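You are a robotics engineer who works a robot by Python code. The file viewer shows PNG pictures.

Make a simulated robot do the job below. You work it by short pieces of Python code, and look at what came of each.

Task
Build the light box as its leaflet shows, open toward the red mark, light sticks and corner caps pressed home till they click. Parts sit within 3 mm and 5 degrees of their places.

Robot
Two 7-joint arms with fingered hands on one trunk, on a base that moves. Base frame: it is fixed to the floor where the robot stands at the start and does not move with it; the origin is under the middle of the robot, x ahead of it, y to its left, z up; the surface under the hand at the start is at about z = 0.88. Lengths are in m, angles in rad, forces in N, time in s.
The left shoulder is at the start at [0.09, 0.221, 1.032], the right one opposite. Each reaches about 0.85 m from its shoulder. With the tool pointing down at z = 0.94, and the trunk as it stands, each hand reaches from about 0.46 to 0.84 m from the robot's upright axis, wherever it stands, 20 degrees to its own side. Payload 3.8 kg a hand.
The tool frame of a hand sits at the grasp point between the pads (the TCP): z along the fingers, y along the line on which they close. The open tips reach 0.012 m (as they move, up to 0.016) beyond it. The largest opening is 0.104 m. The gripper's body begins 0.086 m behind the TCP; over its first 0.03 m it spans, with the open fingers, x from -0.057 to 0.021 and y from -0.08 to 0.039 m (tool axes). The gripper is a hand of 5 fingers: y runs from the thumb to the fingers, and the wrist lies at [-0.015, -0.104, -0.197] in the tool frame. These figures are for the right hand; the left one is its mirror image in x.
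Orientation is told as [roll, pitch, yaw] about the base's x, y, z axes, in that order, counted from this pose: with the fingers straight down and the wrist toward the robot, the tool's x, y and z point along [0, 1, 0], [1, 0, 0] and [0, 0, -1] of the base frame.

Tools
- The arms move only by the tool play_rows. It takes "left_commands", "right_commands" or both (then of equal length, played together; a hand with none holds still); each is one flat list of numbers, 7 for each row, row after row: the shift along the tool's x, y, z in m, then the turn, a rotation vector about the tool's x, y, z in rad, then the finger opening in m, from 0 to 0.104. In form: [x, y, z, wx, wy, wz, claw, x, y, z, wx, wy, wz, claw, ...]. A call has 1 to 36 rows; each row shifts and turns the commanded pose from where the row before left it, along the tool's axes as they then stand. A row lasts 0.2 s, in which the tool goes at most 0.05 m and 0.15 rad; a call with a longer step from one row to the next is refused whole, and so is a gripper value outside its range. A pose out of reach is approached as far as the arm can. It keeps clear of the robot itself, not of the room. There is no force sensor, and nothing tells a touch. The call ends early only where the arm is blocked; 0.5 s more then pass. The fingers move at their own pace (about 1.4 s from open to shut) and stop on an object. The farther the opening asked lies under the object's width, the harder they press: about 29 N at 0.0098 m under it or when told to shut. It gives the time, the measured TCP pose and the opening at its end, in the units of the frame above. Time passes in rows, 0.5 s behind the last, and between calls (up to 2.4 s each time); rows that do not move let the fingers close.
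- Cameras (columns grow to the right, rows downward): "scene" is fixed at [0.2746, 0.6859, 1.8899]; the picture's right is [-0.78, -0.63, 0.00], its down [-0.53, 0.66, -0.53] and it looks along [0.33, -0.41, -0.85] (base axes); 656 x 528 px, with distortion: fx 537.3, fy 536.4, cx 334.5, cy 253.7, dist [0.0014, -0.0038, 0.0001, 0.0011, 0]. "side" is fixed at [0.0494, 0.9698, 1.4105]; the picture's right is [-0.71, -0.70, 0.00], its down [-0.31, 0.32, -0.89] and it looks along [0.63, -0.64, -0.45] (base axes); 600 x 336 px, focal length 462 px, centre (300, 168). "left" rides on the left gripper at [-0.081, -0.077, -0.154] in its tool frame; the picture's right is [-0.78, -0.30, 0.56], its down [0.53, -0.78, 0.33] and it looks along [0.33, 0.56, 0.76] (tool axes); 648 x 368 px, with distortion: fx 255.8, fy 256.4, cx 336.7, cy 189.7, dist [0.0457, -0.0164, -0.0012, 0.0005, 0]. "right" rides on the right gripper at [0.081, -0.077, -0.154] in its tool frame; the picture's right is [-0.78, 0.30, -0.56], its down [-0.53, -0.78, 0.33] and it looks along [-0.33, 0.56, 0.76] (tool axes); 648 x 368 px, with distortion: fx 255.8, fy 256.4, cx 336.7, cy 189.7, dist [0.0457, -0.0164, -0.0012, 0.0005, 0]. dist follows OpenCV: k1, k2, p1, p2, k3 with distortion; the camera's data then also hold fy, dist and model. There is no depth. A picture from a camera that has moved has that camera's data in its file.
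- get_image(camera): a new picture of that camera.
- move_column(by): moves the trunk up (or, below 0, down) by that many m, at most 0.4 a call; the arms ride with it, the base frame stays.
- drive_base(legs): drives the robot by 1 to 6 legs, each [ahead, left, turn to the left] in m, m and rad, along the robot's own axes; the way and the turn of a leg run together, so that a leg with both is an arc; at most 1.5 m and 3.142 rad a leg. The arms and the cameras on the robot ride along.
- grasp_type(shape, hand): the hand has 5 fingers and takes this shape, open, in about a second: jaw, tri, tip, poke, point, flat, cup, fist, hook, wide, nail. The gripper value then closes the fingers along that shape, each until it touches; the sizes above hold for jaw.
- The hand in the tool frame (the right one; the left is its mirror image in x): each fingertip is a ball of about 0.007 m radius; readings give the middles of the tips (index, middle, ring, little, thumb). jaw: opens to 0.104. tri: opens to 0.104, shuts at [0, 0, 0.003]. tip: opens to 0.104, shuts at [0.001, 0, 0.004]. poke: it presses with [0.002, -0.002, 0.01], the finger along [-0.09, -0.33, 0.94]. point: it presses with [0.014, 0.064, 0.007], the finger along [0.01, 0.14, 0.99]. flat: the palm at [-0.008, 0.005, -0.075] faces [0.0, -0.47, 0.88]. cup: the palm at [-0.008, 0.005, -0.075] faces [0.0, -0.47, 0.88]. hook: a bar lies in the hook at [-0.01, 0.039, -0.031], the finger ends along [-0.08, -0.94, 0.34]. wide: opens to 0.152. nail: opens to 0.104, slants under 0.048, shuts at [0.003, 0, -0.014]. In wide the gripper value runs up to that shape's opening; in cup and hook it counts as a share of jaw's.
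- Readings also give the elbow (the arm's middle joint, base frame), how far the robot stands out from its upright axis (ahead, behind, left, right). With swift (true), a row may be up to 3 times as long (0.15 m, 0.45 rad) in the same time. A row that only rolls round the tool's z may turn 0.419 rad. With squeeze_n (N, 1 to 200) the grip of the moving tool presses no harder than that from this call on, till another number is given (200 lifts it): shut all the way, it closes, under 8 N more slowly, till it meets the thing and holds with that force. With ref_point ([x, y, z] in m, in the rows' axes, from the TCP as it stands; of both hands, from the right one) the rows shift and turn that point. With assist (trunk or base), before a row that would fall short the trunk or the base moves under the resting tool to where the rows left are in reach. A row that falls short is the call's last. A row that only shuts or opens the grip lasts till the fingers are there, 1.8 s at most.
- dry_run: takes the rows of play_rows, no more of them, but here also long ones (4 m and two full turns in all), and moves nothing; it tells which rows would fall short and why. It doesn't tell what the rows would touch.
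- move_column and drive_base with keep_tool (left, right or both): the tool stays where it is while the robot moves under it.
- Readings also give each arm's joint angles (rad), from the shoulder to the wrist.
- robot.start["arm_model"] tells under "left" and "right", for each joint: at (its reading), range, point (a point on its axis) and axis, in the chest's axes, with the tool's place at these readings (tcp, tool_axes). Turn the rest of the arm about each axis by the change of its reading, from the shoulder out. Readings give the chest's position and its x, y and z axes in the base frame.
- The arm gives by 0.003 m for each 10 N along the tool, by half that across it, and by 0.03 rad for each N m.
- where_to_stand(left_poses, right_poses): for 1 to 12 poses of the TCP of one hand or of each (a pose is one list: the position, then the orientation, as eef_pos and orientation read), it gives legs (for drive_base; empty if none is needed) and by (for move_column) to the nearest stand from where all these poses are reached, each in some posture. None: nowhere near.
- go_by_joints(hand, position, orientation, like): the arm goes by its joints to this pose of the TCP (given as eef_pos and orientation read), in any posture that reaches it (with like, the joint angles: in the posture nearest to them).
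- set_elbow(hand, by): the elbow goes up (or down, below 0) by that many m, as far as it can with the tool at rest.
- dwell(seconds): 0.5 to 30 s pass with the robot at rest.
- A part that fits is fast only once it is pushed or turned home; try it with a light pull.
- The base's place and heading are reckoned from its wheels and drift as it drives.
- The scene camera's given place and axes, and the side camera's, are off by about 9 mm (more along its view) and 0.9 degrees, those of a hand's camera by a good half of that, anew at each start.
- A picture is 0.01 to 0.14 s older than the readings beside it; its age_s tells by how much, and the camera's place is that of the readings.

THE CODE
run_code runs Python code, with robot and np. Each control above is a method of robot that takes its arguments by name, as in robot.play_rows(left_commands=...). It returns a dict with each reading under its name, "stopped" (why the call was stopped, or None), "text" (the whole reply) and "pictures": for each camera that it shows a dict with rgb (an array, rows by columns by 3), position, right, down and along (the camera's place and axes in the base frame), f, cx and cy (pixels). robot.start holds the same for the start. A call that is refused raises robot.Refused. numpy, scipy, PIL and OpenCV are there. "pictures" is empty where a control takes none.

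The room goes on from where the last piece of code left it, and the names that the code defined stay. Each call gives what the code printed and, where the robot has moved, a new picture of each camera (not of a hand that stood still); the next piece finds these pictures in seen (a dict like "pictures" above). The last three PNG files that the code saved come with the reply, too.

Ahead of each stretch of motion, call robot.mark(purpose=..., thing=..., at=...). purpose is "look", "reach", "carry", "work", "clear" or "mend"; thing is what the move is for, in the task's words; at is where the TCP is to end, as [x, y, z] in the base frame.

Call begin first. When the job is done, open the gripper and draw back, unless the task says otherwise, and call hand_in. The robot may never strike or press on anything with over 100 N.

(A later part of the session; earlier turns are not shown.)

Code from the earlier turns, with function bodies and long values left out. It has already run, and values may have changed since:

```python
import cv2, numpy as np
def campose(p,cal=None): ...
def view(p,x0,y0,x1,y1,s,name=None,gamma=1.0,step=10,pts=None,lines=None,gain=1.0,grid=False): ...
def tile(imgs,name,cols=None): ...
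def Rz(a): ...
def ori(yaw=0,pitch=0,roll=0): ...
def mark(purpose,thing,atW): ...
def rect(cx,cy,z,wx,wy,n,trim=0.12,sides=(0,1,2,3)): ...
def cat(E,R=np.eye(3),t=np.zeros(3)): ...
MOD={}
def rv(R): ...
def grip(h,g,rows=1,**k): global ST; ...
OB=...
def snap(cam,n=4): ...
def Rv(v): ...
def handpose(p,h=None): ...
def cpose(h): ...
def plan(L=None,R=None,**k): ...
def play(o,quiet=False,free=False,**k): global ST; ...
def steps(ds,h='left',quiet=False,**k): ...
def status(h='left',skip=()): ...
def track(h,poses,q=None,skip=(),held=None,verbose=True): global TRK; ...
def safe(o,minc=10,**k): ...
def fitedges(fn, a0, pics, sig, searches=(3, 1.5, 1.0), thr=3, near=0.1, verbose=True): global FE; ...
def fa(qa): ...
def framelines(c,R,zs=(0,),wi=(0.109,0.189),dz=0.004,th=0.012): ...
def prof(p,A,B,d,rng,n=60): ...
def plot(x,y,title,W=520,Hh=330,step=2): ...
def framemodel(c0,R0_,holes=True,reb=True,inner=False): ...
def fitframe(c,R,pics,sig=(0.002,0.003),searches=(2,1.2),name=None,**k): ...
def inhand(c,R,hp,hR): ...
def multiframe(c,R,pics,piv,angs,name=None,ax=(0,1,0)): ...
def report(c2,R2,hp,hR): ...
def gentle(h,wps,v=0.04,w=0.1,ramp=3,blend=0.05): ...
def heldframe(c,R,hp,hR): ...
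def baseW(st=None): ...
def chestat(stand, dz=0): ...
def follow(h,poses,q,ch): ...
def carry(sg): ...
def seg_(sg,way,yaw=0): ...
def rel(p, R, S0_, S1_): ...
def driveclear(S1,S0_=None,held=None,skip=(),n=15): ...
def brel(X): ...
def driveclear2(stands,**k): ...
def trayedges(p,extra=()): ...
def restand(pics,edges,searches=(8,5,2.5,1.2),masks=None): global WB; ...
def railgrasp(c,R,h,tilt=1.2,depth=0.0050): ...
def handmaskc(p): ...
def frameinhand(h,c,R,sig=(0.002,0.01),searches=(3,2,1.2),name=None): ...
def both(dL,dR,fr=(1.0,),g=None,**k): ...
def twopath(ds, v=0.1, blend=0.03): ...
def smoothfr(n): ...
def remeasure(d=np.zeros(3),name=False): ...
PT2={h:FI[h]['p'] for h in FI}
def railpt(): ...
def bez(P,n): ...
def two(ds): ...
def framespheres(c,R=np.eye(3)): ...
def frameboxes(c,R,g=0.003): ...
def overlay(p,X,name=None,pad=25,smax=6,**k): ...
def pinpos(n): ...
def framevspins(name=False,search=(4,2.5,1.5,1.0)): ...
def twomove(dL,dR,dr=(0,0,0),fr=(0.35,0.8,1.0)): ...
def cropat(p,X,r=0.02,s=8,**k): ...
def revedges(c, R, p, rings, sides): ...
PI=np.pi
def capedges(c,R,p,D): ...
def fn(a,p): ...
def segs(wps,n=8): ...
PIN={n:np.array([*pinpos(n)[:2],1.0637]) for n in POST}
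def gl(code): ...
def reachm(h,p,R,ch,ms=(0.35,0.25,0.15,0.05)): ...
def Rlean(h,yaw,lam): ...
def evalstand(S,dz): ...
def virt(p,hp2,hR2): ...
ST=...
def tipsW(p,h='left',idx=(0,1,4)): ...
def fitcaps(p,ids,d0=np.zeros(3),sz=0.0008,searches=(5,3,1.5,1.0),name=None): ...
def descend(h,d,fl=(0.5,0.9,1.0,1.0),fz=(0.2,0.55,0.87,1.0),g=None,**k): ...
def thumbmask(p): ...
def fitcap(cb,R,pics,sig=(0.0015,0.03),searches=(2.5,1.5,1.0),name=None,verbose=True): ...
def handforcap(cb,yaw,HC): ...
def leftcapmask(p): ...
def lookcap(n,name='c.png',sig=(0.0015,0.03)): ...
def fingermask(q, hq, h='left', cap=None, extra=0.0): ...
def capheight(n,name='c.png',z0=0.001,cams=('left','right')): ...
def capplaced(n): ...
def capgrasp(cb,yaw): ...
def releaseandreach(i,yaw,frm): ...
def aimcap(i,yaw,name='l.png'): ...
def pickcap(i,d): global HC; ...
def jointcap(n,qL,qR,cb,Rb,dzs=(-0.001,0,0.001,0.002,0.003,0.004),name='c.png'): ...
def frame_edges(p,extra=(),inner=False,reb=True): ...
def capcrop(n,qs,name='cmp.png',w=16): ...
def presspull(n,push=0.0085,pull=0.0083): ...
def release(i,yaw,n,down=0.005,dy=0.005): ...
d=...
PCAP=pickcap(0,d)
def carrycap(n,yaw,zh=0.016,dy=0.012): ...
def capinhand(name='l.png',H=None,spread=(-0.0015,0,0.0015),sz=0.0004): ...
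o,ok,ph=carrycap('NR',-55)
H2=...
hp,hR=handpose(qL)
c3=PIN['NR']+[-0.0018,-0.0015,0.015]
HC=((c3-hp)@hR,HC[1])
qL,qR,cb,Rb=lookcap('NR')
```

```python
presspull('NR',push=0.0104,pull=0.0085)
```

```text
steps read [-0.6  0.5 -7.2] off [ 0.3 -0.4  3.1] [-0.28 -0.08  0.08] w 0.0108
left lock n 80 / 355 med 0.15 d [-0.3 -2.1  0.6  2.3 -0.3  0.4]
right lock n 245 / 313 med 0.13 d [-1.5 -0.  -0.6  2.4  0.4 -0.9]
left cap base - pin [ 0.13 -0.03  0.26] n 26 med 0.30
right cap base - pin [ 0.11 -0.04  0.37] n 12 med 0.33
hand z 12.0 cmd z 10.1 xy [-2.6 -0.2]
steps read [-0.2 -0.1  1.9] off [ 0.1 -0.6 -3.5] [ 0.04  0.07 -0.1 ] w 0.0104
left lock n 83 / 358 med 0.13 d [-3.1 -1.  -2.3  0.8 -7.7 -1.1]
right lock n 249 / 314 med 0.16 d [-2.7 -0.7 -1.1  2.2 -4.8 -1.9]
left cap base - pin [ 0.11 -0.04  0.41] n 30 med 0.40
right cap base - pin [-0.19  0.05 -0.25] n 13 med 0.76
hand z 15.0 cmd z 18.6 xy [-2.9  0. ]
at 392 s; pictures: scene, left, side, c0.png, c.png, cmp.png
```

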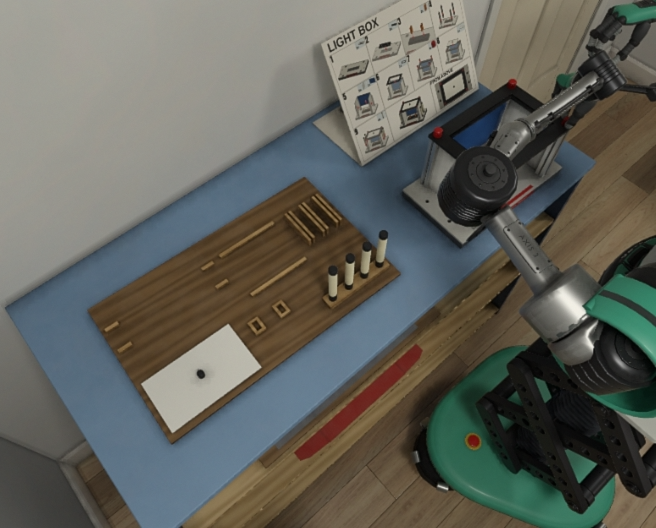

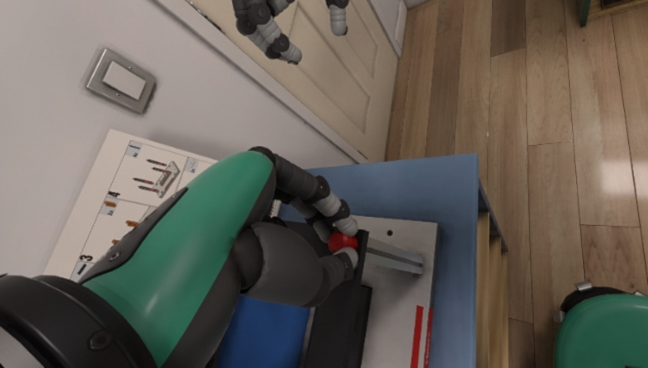

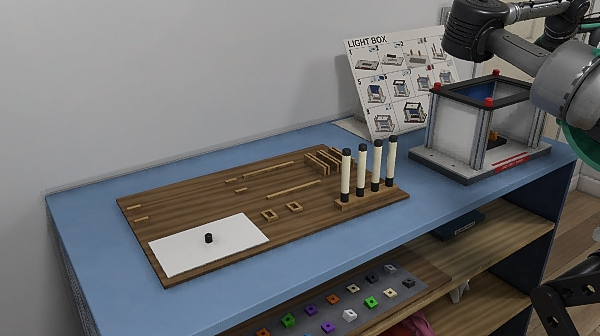

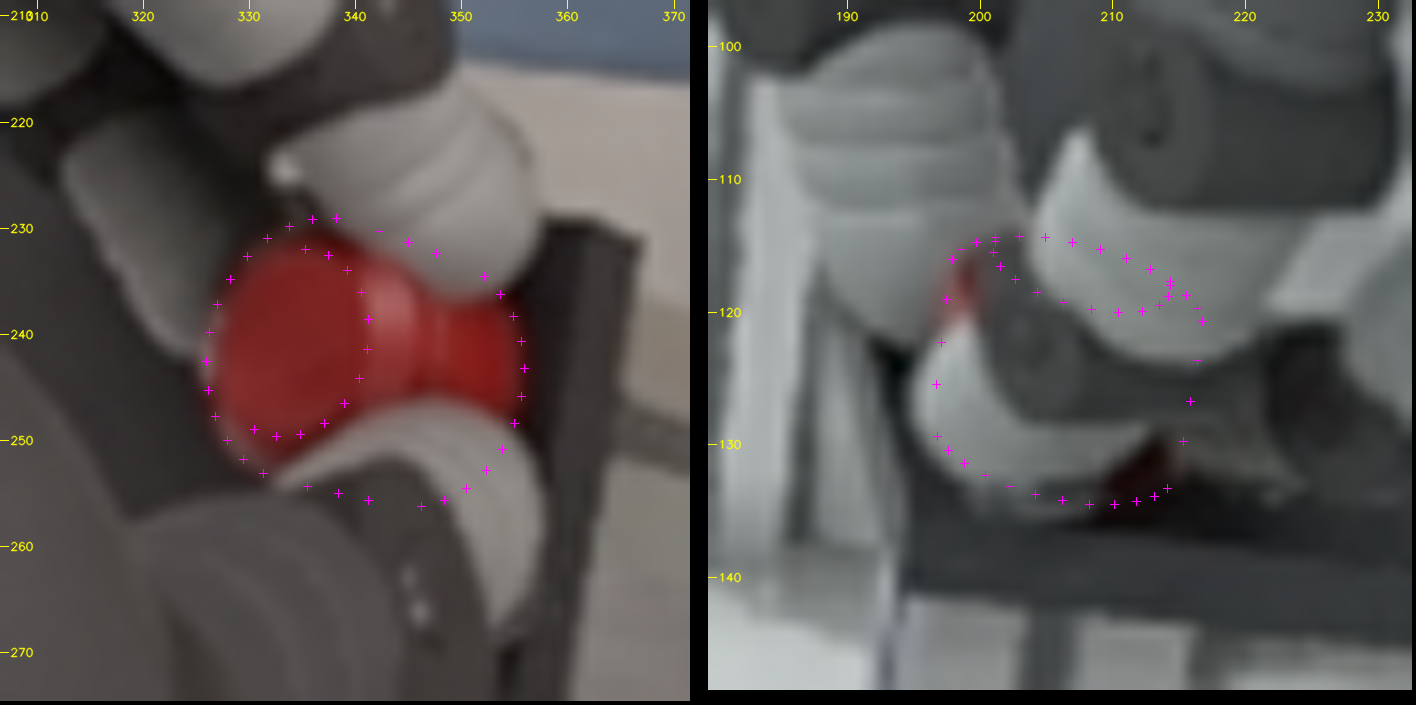

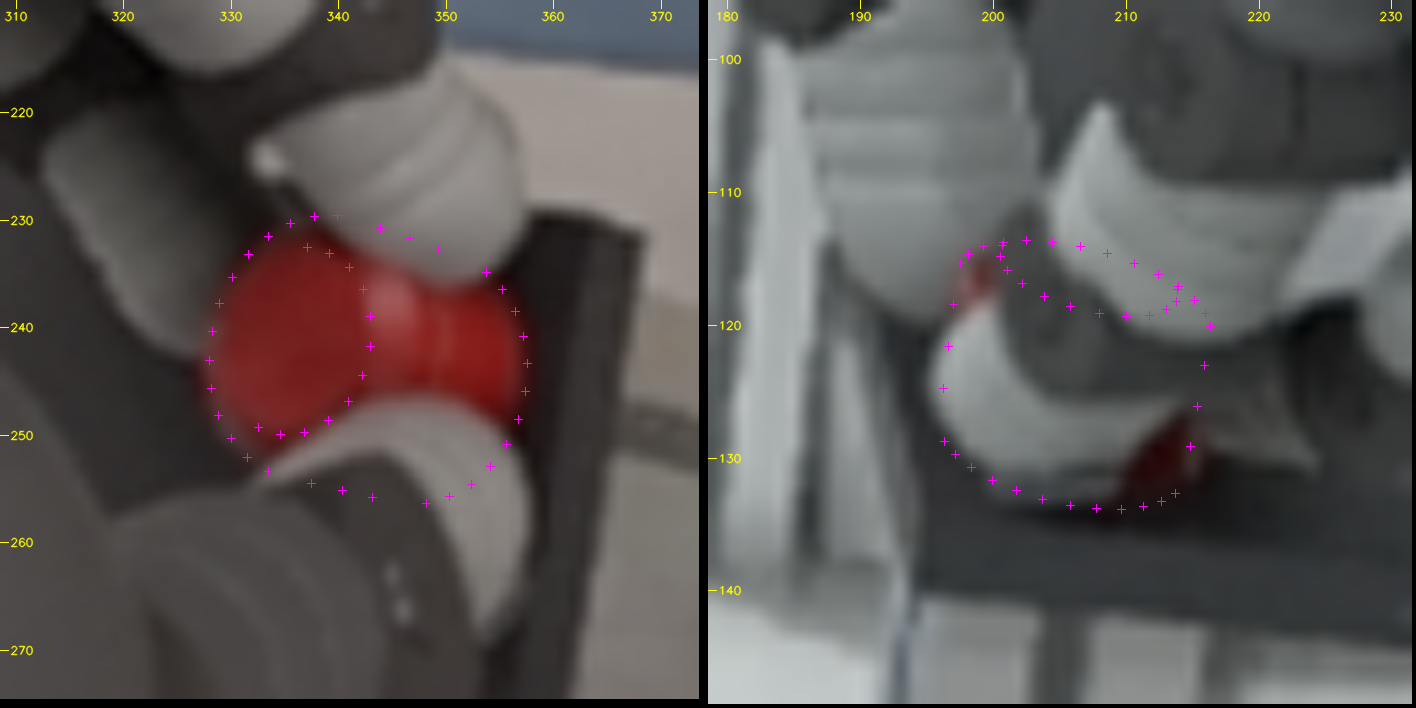

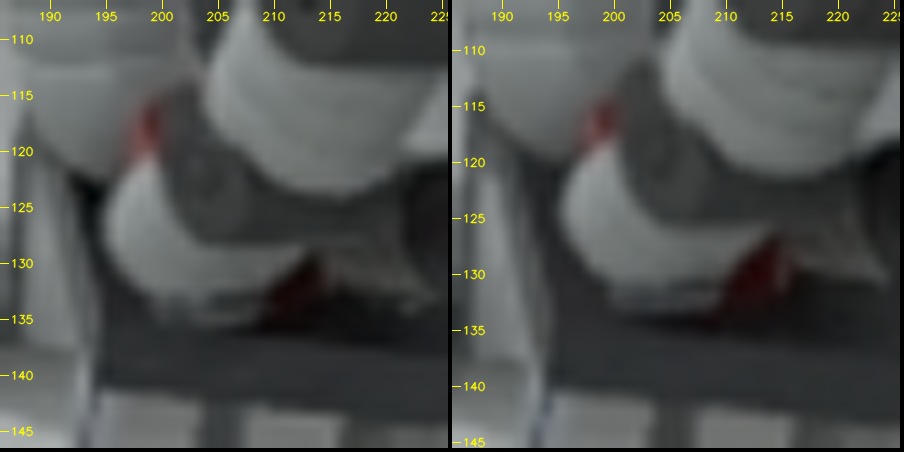

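```python
capplaced('NR')
pc_,Rc_=cpose('left'); p1=pc_-[0,0,0.0055]
mark('clear','red corner cap',p1+[0,0,0.045])
play({'left':[(pc_-[0,0,0.003],Rc_,0.0),(p1,Rc_,0.0),(p1,Rc_,0.0),(p1+[0,0,0.001],Rc_,0.022),(p1+[0,0,0.002],Rc_,0.028)]})
print(MOD['dif'])
p=PT2['left']; K0=np.array([0.5297,0.7174,0.8924])
def knobedges(c,R,p,D):
    r,h1,r2,h=D
    return revedges(c,R,p,[(r,0,-1.3,1.3,10),(r,h1,PI/2,1.5*PI,12)],[(r,0.001,h1-0.001,4)])
view(p,570,215,630,270,14,'k.png',gamma=0.5,gain=1.2,pts=list(knobedges(K0,np.eye(3),p,(0.007,0.017,0.006,0.018))[0]))
```

```text
left miss mm [0.3 0.7 0.6] deg [-0.01  0.04 -0.1 ] w 29.2 q [ 1.88  0.03 -1.55  1.61  1.38 -1.08  0.72] t 393.9
[<function dif_edges at 0x7f4f3f15f600>, array([ 0.5297,  0.7174, -0.0054,  0.8924,  0.1165,  0.1961]), array([0.5304, 0.715 , 0.    , 0.8936, 0.117 , 0.196 ]), array([0.01 , 0.01 , 0.03 , 0.01 , 0.005, 0.005])]
at 394 s; pictures: scene, left, side, k.png
```

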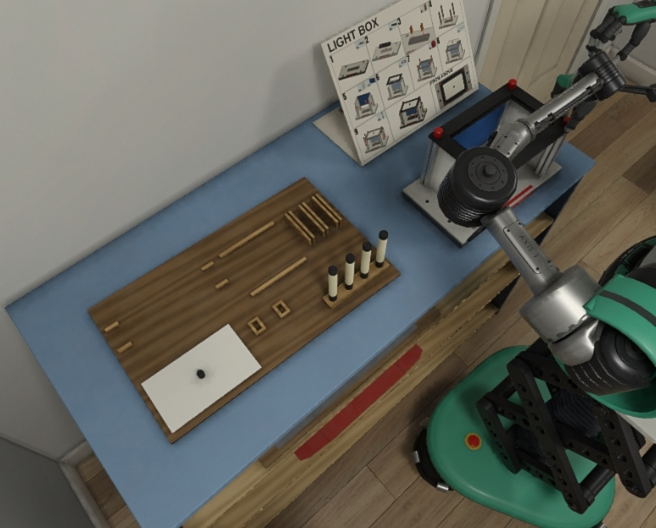

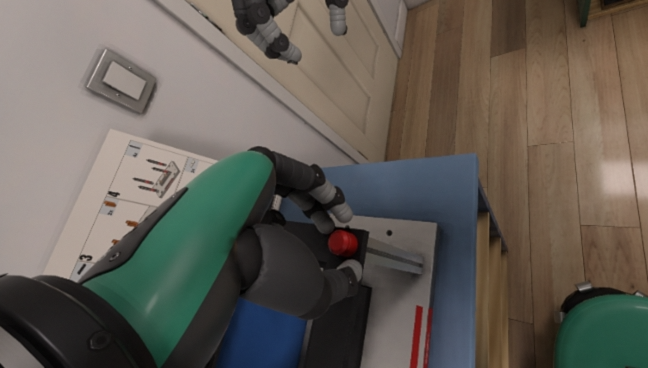

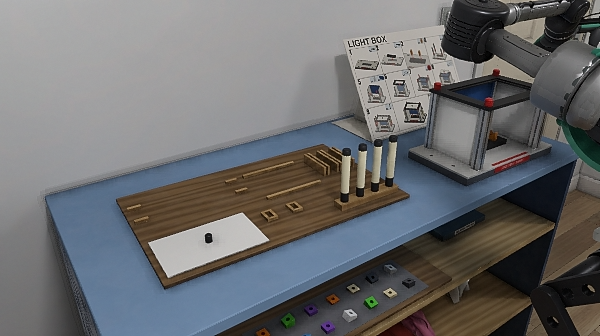

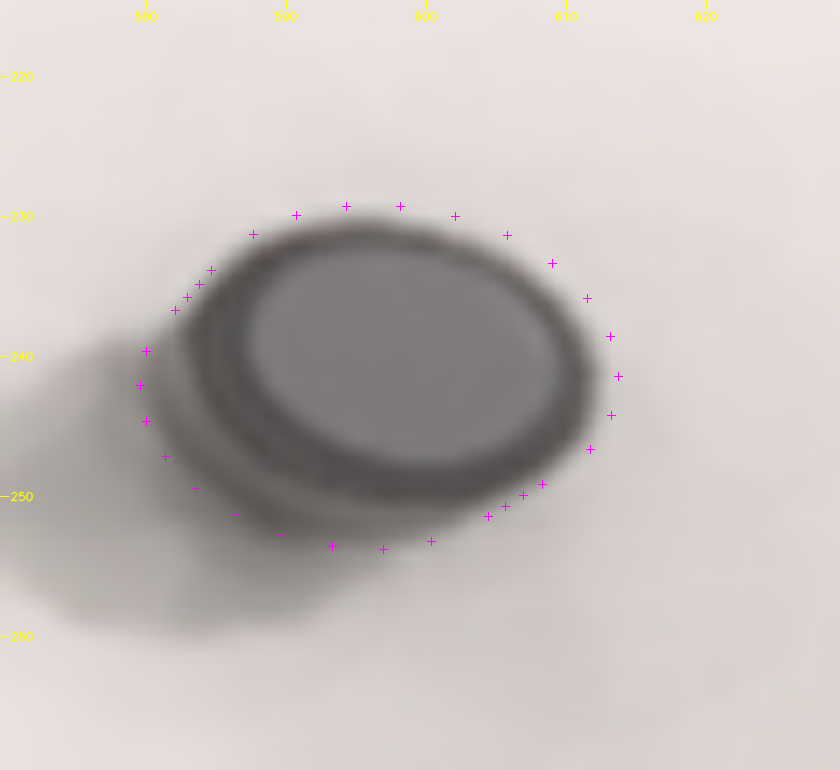

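```python
ps=[dict(PT2['left']),dict(PT2['right'])]
for p in ps: p['mask']=None
for p in ps:
    fn=lambda a,p: knobedges(np.r_[a[:2],0.8924],np.eye(3),p,(a[2],a[3],0,0))
    a=fitedges(fn,[0.5297,0.7174,0.007,0.015],[p],[0.003,0.003,0.001,0.003],searches=(2,1.2))
K0=np.array([0.5297-0.0005,0.7174+0.002,0.8924]); YD=-20
def knobgrasp(k,yaw):
    R=ori(yaw); return k+[0,0,0.0155]-R@[0,0.002,0],R
pg,Rg=knobgrasp(K0,YD); pc_,Rc_=cpose('left')
o=plan(L=[(pc_+[0,0,0.05],Rc_,0.03),(np.array([0.50,0.46,1.13]),ori(-25),0.03),(pg+[0,-0.02,0.12],Rg,0.028),(pg+[0,0,0.024],Rg,0.028)],blend=0.05)
ok=safe(o,12,skip=('capNR','pNR','fr0','fr1','knob')); print(len(o['left']))
qe=track('left',o['left'],verbose=False)
track('left',segs([(pg+[0,0,0.024],Rg),(pg+[0,0,0.22],Rg),(np.array([0.514,-0.048,1.14]),Rg),(np.array([0.514,-0.048,1.08]),Rg)]),qe,skip=('knob','dif','tray'))
```

```text
fit [529.6 717.3   7.   14.3] sd [0.1 0.1 0.1 0.8] n [29] med [0.06]
fit [530.7 715.6   6.9  14.5] sd [0.1 0.3 0.1 0.3] n [30] med [0.1]
left n 26 bad [] margin 0.35 end q [ 1.46  1.25 -1.57  0.6   2.29 -1.12 -1.2 ] elbow [0.2  0.55 1.18] zmin 1.18 clear [(28, 'dif', 10, 25), (35, 'wr', 15, 0), (39, 'capNL', 30, 6)]
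dry 26 rows: every row is in reach
26
left n 24 bad [] margin 0.38 end q [ 1.98  0.25 -1.67  1.73  1.28 -1.24  1.22] elbow [0.35 0.32 1.29] zmin 1.18 clear [(22, 'fr2', 15, 23), (26, 'fr2', 15, 22), (32, 'fr2', 15, 21)]
at 394 s; pictures: scene, side
```

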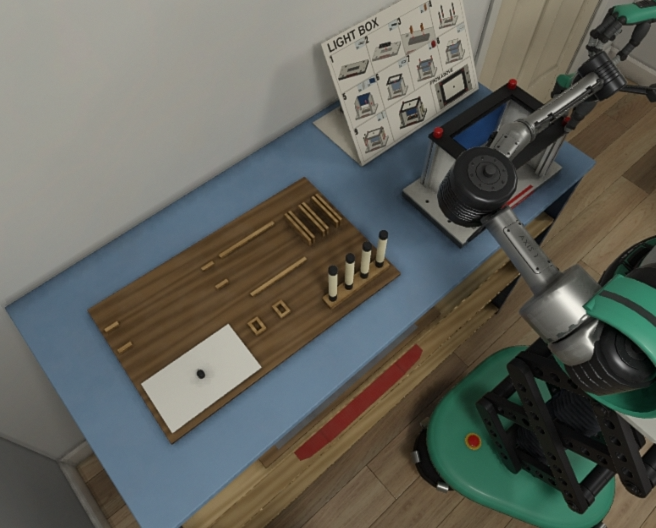

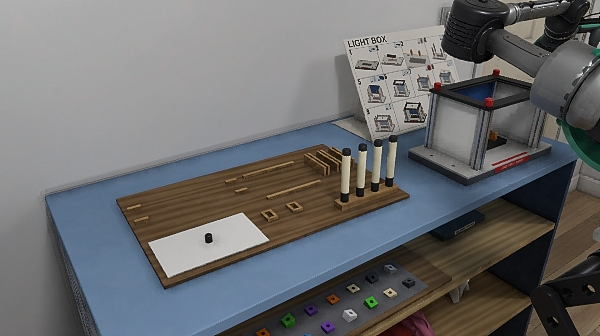

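```python
mark('reach','white diffuser',pg); r=play(o,free=True); print(r['stopped'])
DD=np.array([0.1162,0.196,0.004,0.007,0.0144])
def difmodel(c0,R0_,knob=True):
    # c: centre of the top face ; a: c(3), rot(3), w,l,th,kr,kh
    def fn(a,p):
        w,l,th,kr,kh=a[6:11]; R=Rv(a[3:6])@R0_; v=(campose(p)[1]-c0)@R0_; E=[]
        for side,(ax,sg) in enumerate(((1,-1),(0,1),(1,1),(0,-1))):
            out=sg*v[ax]>(DD[0],DD[1])[ax]/2
            E+=rect(0,0,-th if out else 0,w,l,22 if ax==0 else 14,0.03,(side,))
        X,T=cat(E,R,a[:3])
        if knob:
            X2,T2=knobedges(a[:3],R,p,(kr,kh,0,0)); X=np.vstack([X,X2]); T=np.vstack([T,T2])
        return X,T
    return fn
def fitdif(c,R,pics,sig=(0.002,0.005),dims=1e-6,searches=(3,2,1.2),name=None,knob=True,verbose=True):
    fn=difmodel(c,R,knob); st=[sig[0]]*3 if np.isscalar(sig[0]) else list(sig[0]); sr=[sig[1]]*3 if np.isscalar(sig[1]) else list(sig[1])
    a=fitedges(fn,[*c,0,0,0,*DD],pics,st+sr+[dims,dims,1e-6,1e-6,1e-6],searches=searches,verbose=verbose)
    if name:
        tile([overlay(q,np.vstack([fn(a,q)[0][I]]+([q['lk']] if 'lk' in q else []))) for q,(p_,I,U,N) in zip(pics,FE['ob'])],name)
    return a[:3],Rv(a[3:6])@R
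p=snap('left',6); p['mask']=handmaskc(p); PD1=p
cD,RD=fitdif(K0,Rz(-0.005),[p],sig=((0.003,0.003,0.001),(0.003,0.003,0.01)),searches=(5,3,1.5,1.0),name='d.png')
hp,hR=handpose(p); print(np.round(cD*1000,1),np.round(np.degrees(rv(RD)),2),'hand',np.round(hp*1000,1))
```

```text
left miss mm [ 1.6 -0.7  2.9] deg [ 0.08 -0.27  0.11] w 30.0 q [ 1.42  1.26 -1.48  0.62  2.23 -1.12 -1.18] t 399.6
None
fit [530.9 718.3 892.    0.6   2.   -0.3 116.2 196.    4.    7.   14.4] sd [0.1 0.1 0.2 2.  2.3 1.4 0.  0.  0.  0.  0. ] n [73] med [0.2]
[530.9 718.3 892. ] [ 0.03  0.11 -0.3 ] hand [529.2 719.5 933.7]
at 400 s; pictures: scene, left, side, d.png
```

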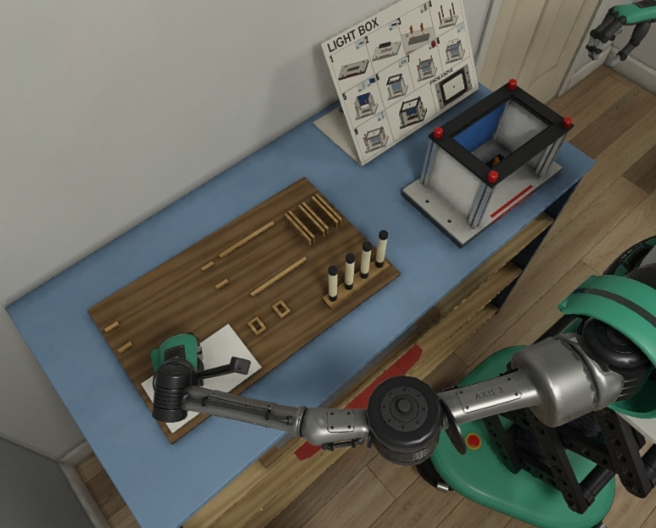

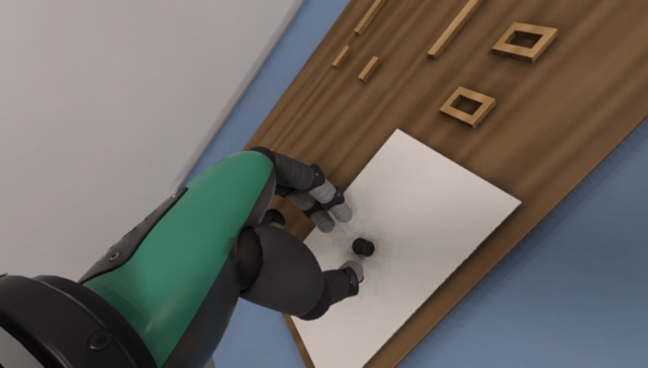

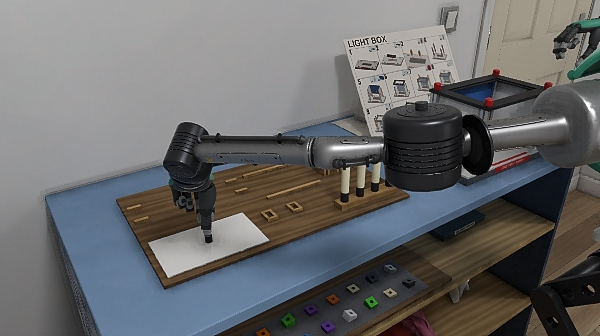

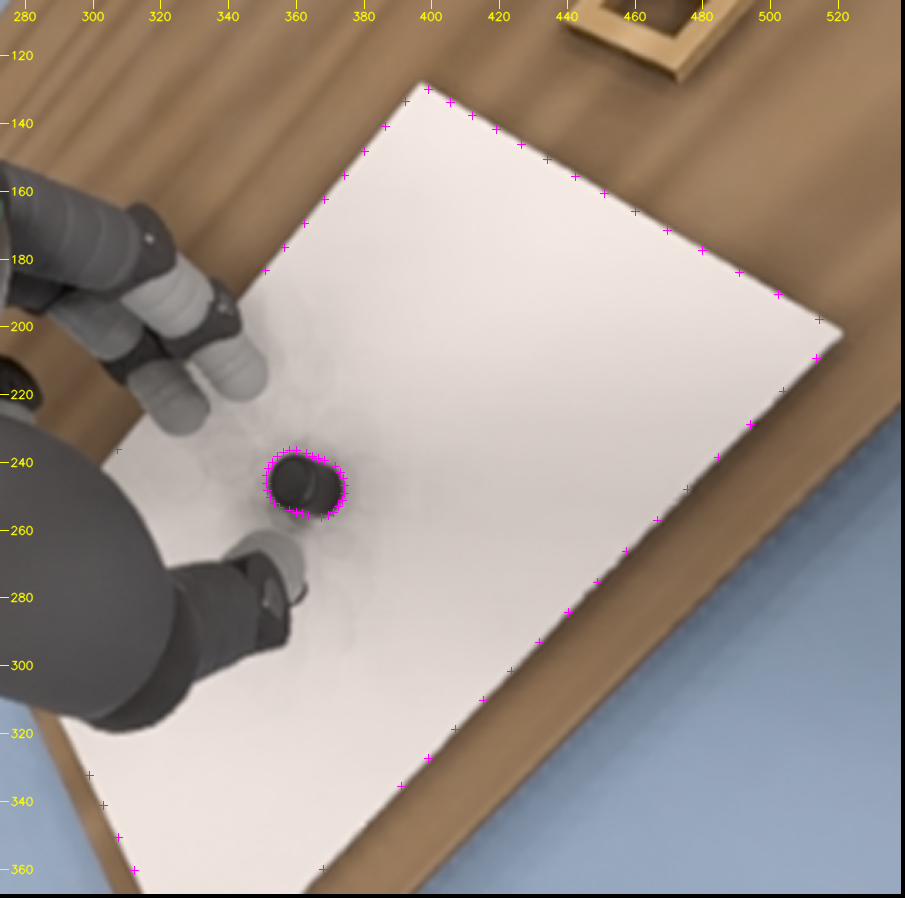

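```python
d=cD+[0,0,0.0146]-hR@[0,0.002,0]-hp; print(np.round(d*1000,1))
r=descend('left',d)
p=snap('left',6); p['mask']=handmaskc(p)
cD,RD=fitdif(cD,RD,[p],sig=((0.002,0.002,0.001),(0.003,0.003,0.005)),searches=(3,1.5,1.0),name='d.png')
hp,hR=handpose(p); print('in tool',np.round((cD-hp)@hR*1000,1),np.round(np.array(ST['left_fingertips'])[[0,1,4]]*1000,1).tolist())
```

```text
[ -0.2  -0.5 -27.1]
left miss mm [-0.  -0.  -0.2] deg [ 0.12 -0.22  0.2 ] w 30.1 q [ 1.34  1.23 -1.45  0.57  2.29 -1.09 -1.23] t 400.9
fit [530.4 717.8 892.4   0.6   1.8   0.  116.2 196.    4.    7.   14.4] sd [0.1 0.1 0.1 1.7 2.1 1.3 0.  0.  0.  0.  0. ] n [62] med [0.15]
in tool [-0.7  3.5 13.3] [[-9.5, 20.7, 4.3], [9.2, 21.8, 3.9], [0.1, -22.3, 3.0]]
at 401 s; pictures: scene, left, side, d.png
```

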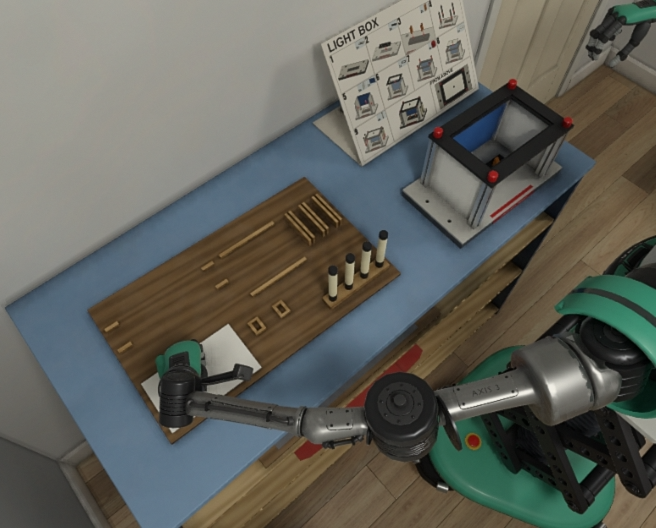

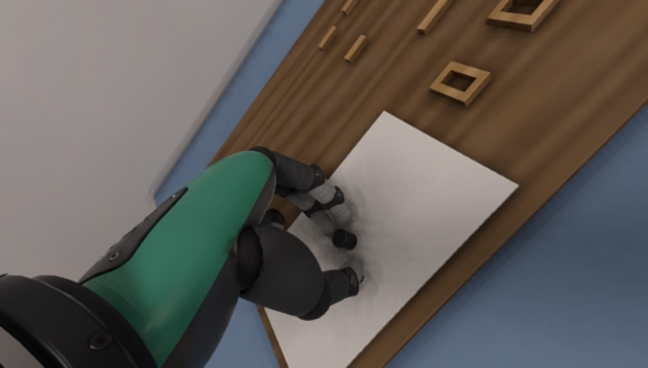

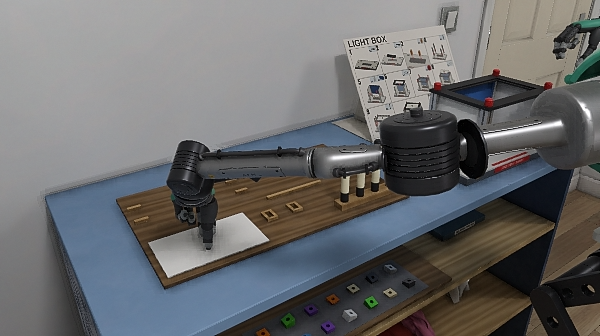

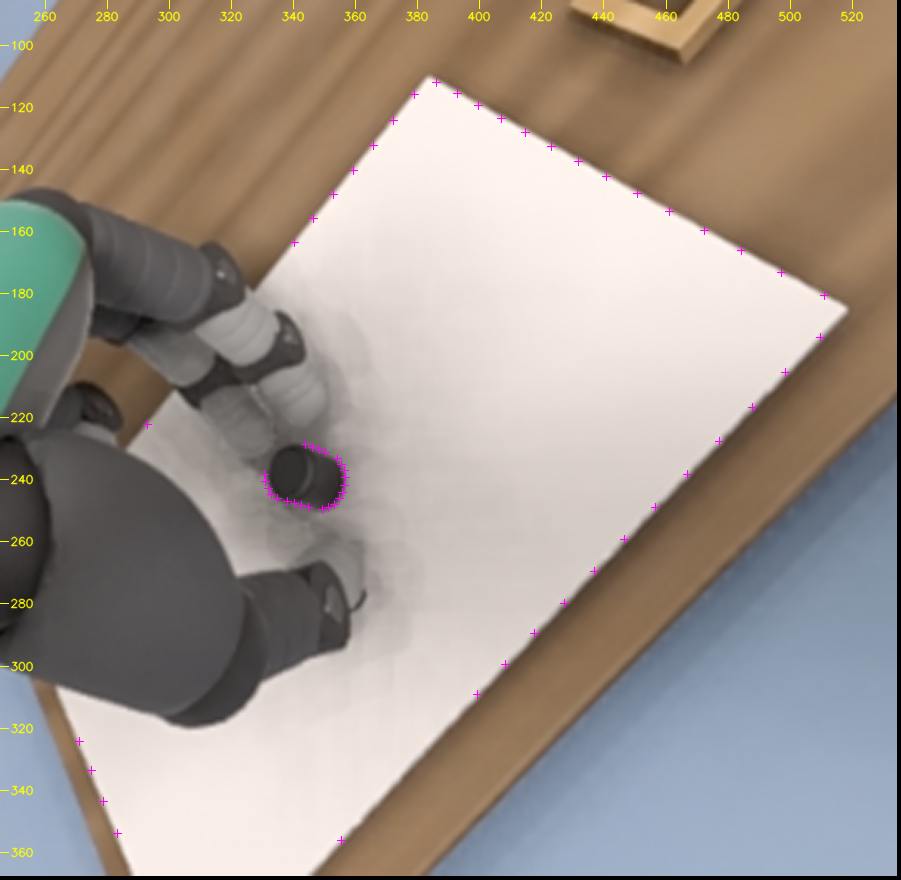

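```python
dd=hR@np.array([-0.0006,0.0011,-0.0007]); steps([(*dd,0.022)],'left')
grip('left',0.0,squeeze_n=14)
def difinhand(c,R,name='d.png',sig=(0.0015,0.015),searches=(3,1.5,1.0)):
    p=snap('left',6); p['mask']=handmaskc(p); c2,R2=fitdif(c,R,[p],sig=sig,searches=searches,name=name,knob=False); hp,hR=handpose(p)
    print('dif',np.round(c2*1000,1),np.round(np.degrees(rv(R2)),2),'in tool',np.round((c2-hp)@hR*1000,1),np.round(np.array(ST['left_fingertips'])[[0,1,4]]*1000,1).tolist())
    return ((c2-hp)@hR,hR.T@R2),p
HD,p=difinhand(cD,RD,sig=(0.0015,(0.003,0.003,0.015)))
view(p,290,190,400,300,8,'l.png',gamma=0.7,gain=1.2)
```

```text
steps read [ 0.8 -1.3 -0.3] off [-0.  -0.3 -1.2] [ 0.12 -0.22  0.2 ] w 0.0266
grip 0.009 [[-0.0091, 0.0097, 0.0037], [0.0089, 0.0076, 0.0032], [0.0251, -0.0069, -0.0579], [0.036, -0.0079, -0.0637], [-0.0008, -0.0095, 0.0019]] None
fit [530.4 718.  893.2   2.4   2.7  -2.9 116.2 196.    4.    7.   14.4] sd [0.1 0.1 0.1 2.1 2.3 1.2 0.  0.  0.  0.  0. ] n [40] med [0.07]
dif [530.4 718.  893.2] [ 0.2   0.37 -0.47] in tool [-0.6  2.5 13.5] [[-9.1, 9.7, 3.7], [8.9, 7.6, 3.2], [-0.8, -9.5, 1.9]]
at 403 s; pictures: scene, left, side, d.png, l.png
```

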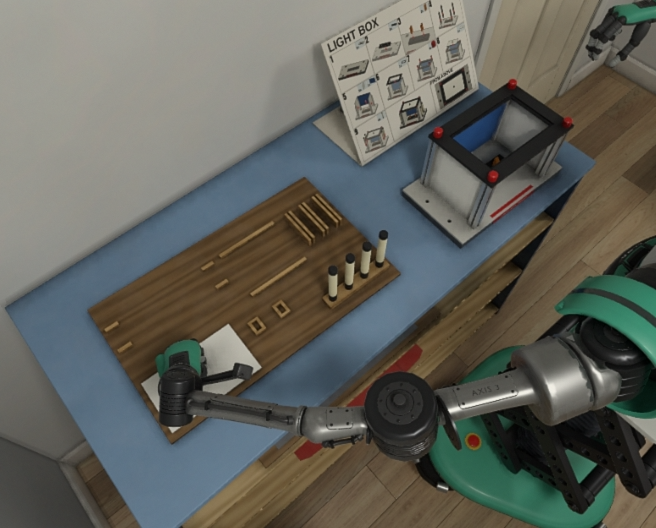

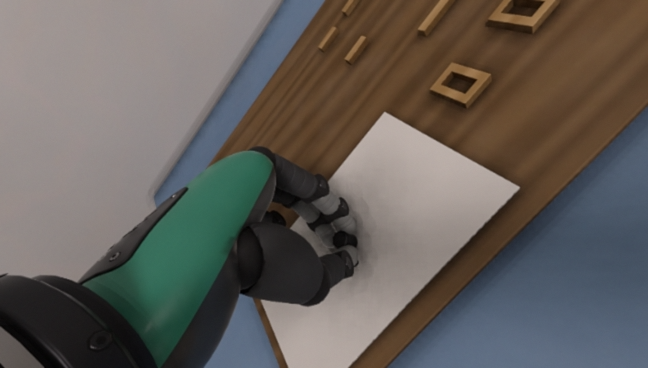

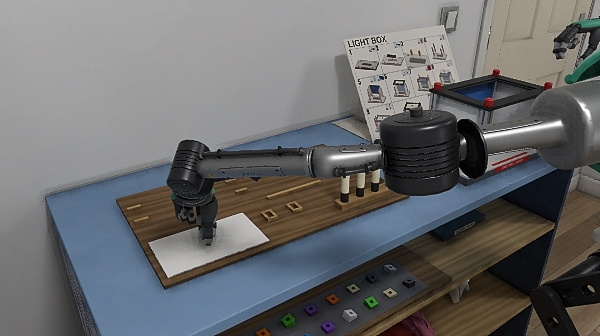

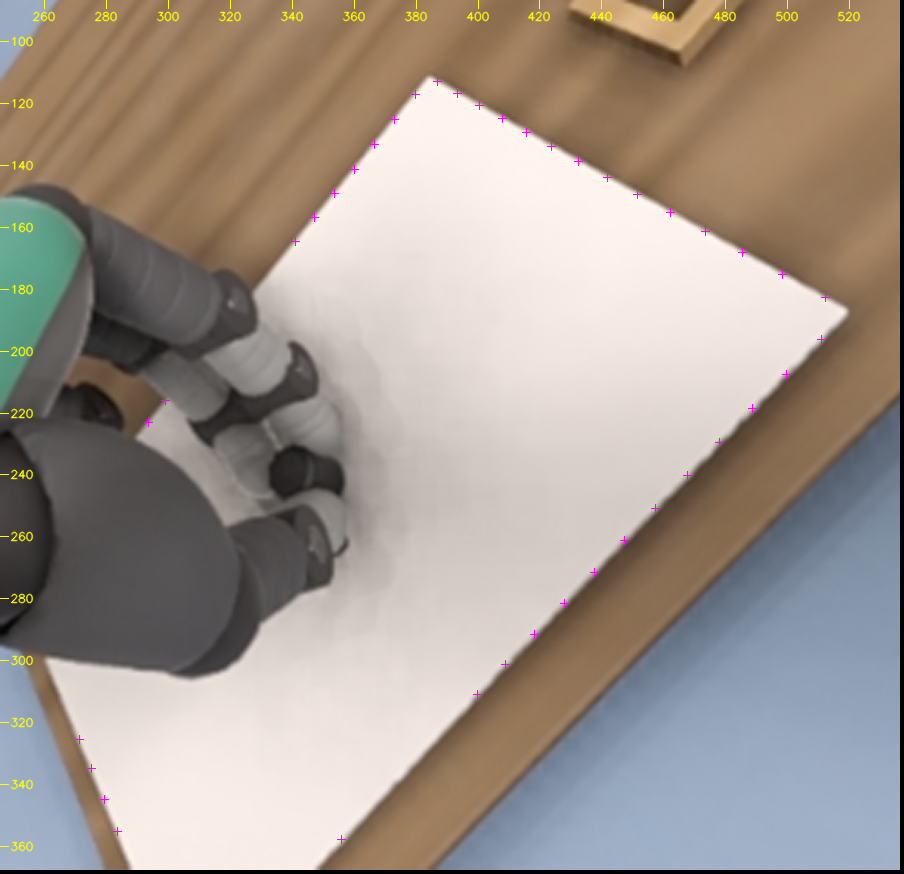

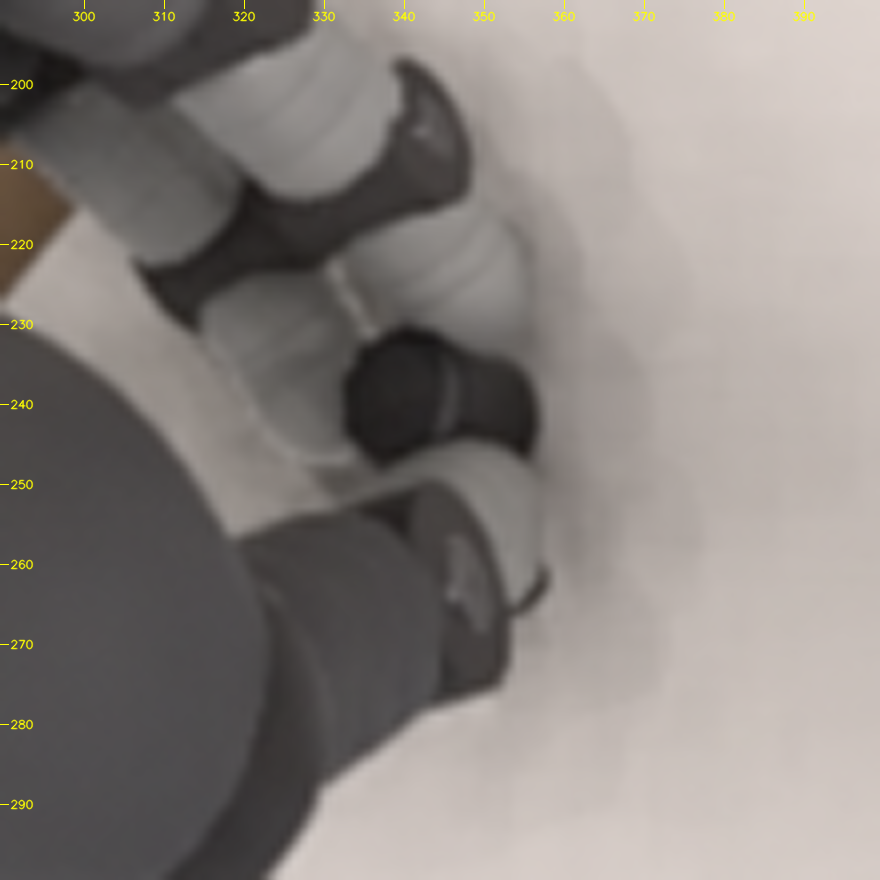

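```python
mark('carry','white diffuser',np.array([0.514,-0.048,1.0637+0.0135]))
steps([(0,0,0.003),(0,0,0.008),(0,0,0.012),(0,0,0.007)],'left')
def difnow(**k):
    p=snap('left',1); hp,hR=handpose(p); return difinhand(hp+hR@HD[0],hR@HD[1],**k)
HD0=HD; HD,p=difnow(searches=(6,3,1.5,1.0),sig=(0.002,0.03))
```

```text
steps read [-0.5  0.9 30.8] off [-0.3  0.6 -0.9] [ 0.1  -0.28  0.14] w 0.0076
fit [529.7 718.  922.7  19.3  30.3 -25.1 116.2 196.    4.    7.   14.4] sd [0.1 0.2 0.3 5.2 5.9 1.7 0.  0.  0.  0.  0. ] n [39] med [0.05]
dif [529.7 718.  922.7] [ 1.18  2.14 -1.93] in tool [-0.5  2.  13.3] [[-9.1, 9.7, 3.7], [10.4, 6.9, 3.0], [0.0, -10.0, 1.4]]
at 404 s; pictures: scene, left, side, d.png
```

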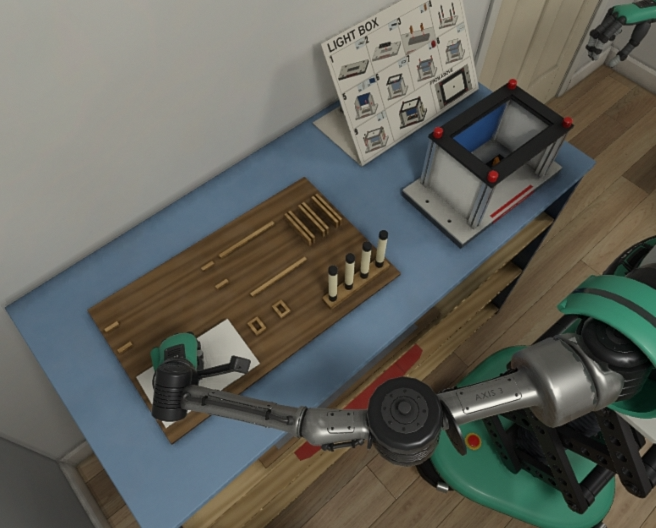

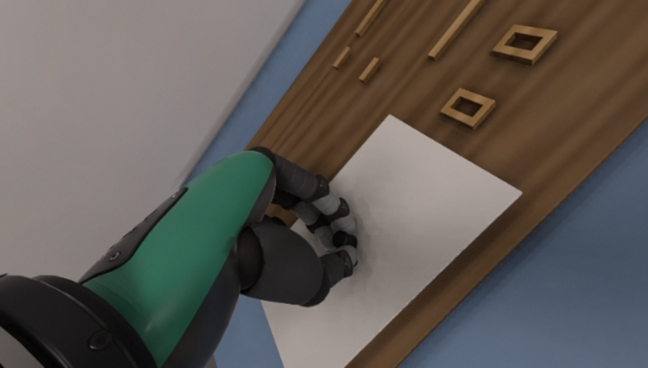

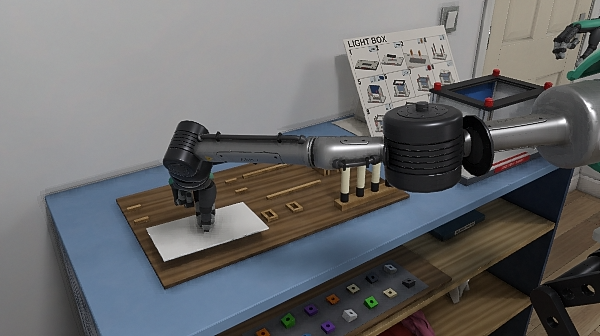

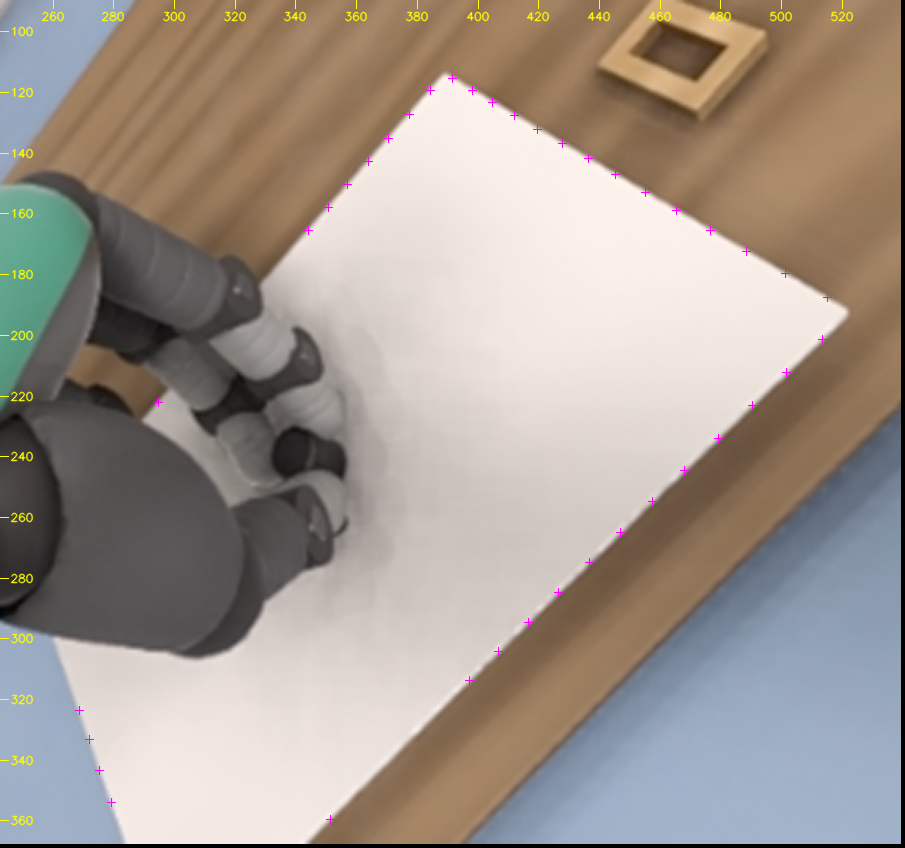

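```python
del OB['dif'], OB['knob']
def difspheres(H):
    P=np.array([(x,y,-0.002) for x in np.linspace(-0.053,0.053,5) for y in np.linspace(-0.093,0.093,9)]); return np.c_[P@H[1].T+H[0],np.full(len(P),0.007)]
pc_,Rc_=cpose('left')
o=gentle('left',[(np.array([0.525,0.66,1.07]),Rc_,0.0),(np.array([0.52,0.58,1.12]),Rc_,0.0)],v=0.04,ramp=2,blend=0.08)
if safe(o,12,held=difspheres(HD)):
    r=play(o); HD1=HD; HD,p=difnow(searches=(6,3,1.5,1.0),sig=(0.002,0.03))
    view(p,290,190,400,300,8,'l.png',gamma=0.7,gain=1.2)
```

```text
left n 9 bad [] margin 0.66 end q [ 1.77  1.52 -1.34  1.43  1.8  -1.32 -0.43] elbow [0.12 0.57 1.21] zmin 1.18 clear [(33, 'tray', 36, 0, 'held'), (48, 'tray', 30, 0), (54, 'tray', 36, 1, 'held')]
dry 9 rows: every row is in reach
left miss mm [ 2.5  0.  -1.2] deg [ 0.14 -0.17  0.14] w 6.9 q [ 1.68  1.52 -1.25  1.43  1.79 -1.32 -0.43] t 406.6
fit [ 521.1  577.4 1108.7   25.2   36.2  -28.5  116.2  196.     4.     7.    14.4] sd [ 0.2  0.4  0.5 10.1 11.5  2.6  0.   0.   0.   0.   0. ] n [22] med [0.27]
dif [ 521.1  577.4 1108.7] [ 2.67  4.14 -3.51] in tool [-2.   1.5 12. ] [[-10.0, 8.1, 3.7], [10.4, 6.9, 3.0], [0.0, -10.0, 1.4]]
at 407 s; pictures: scene, left, side, d.png, l.png
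```

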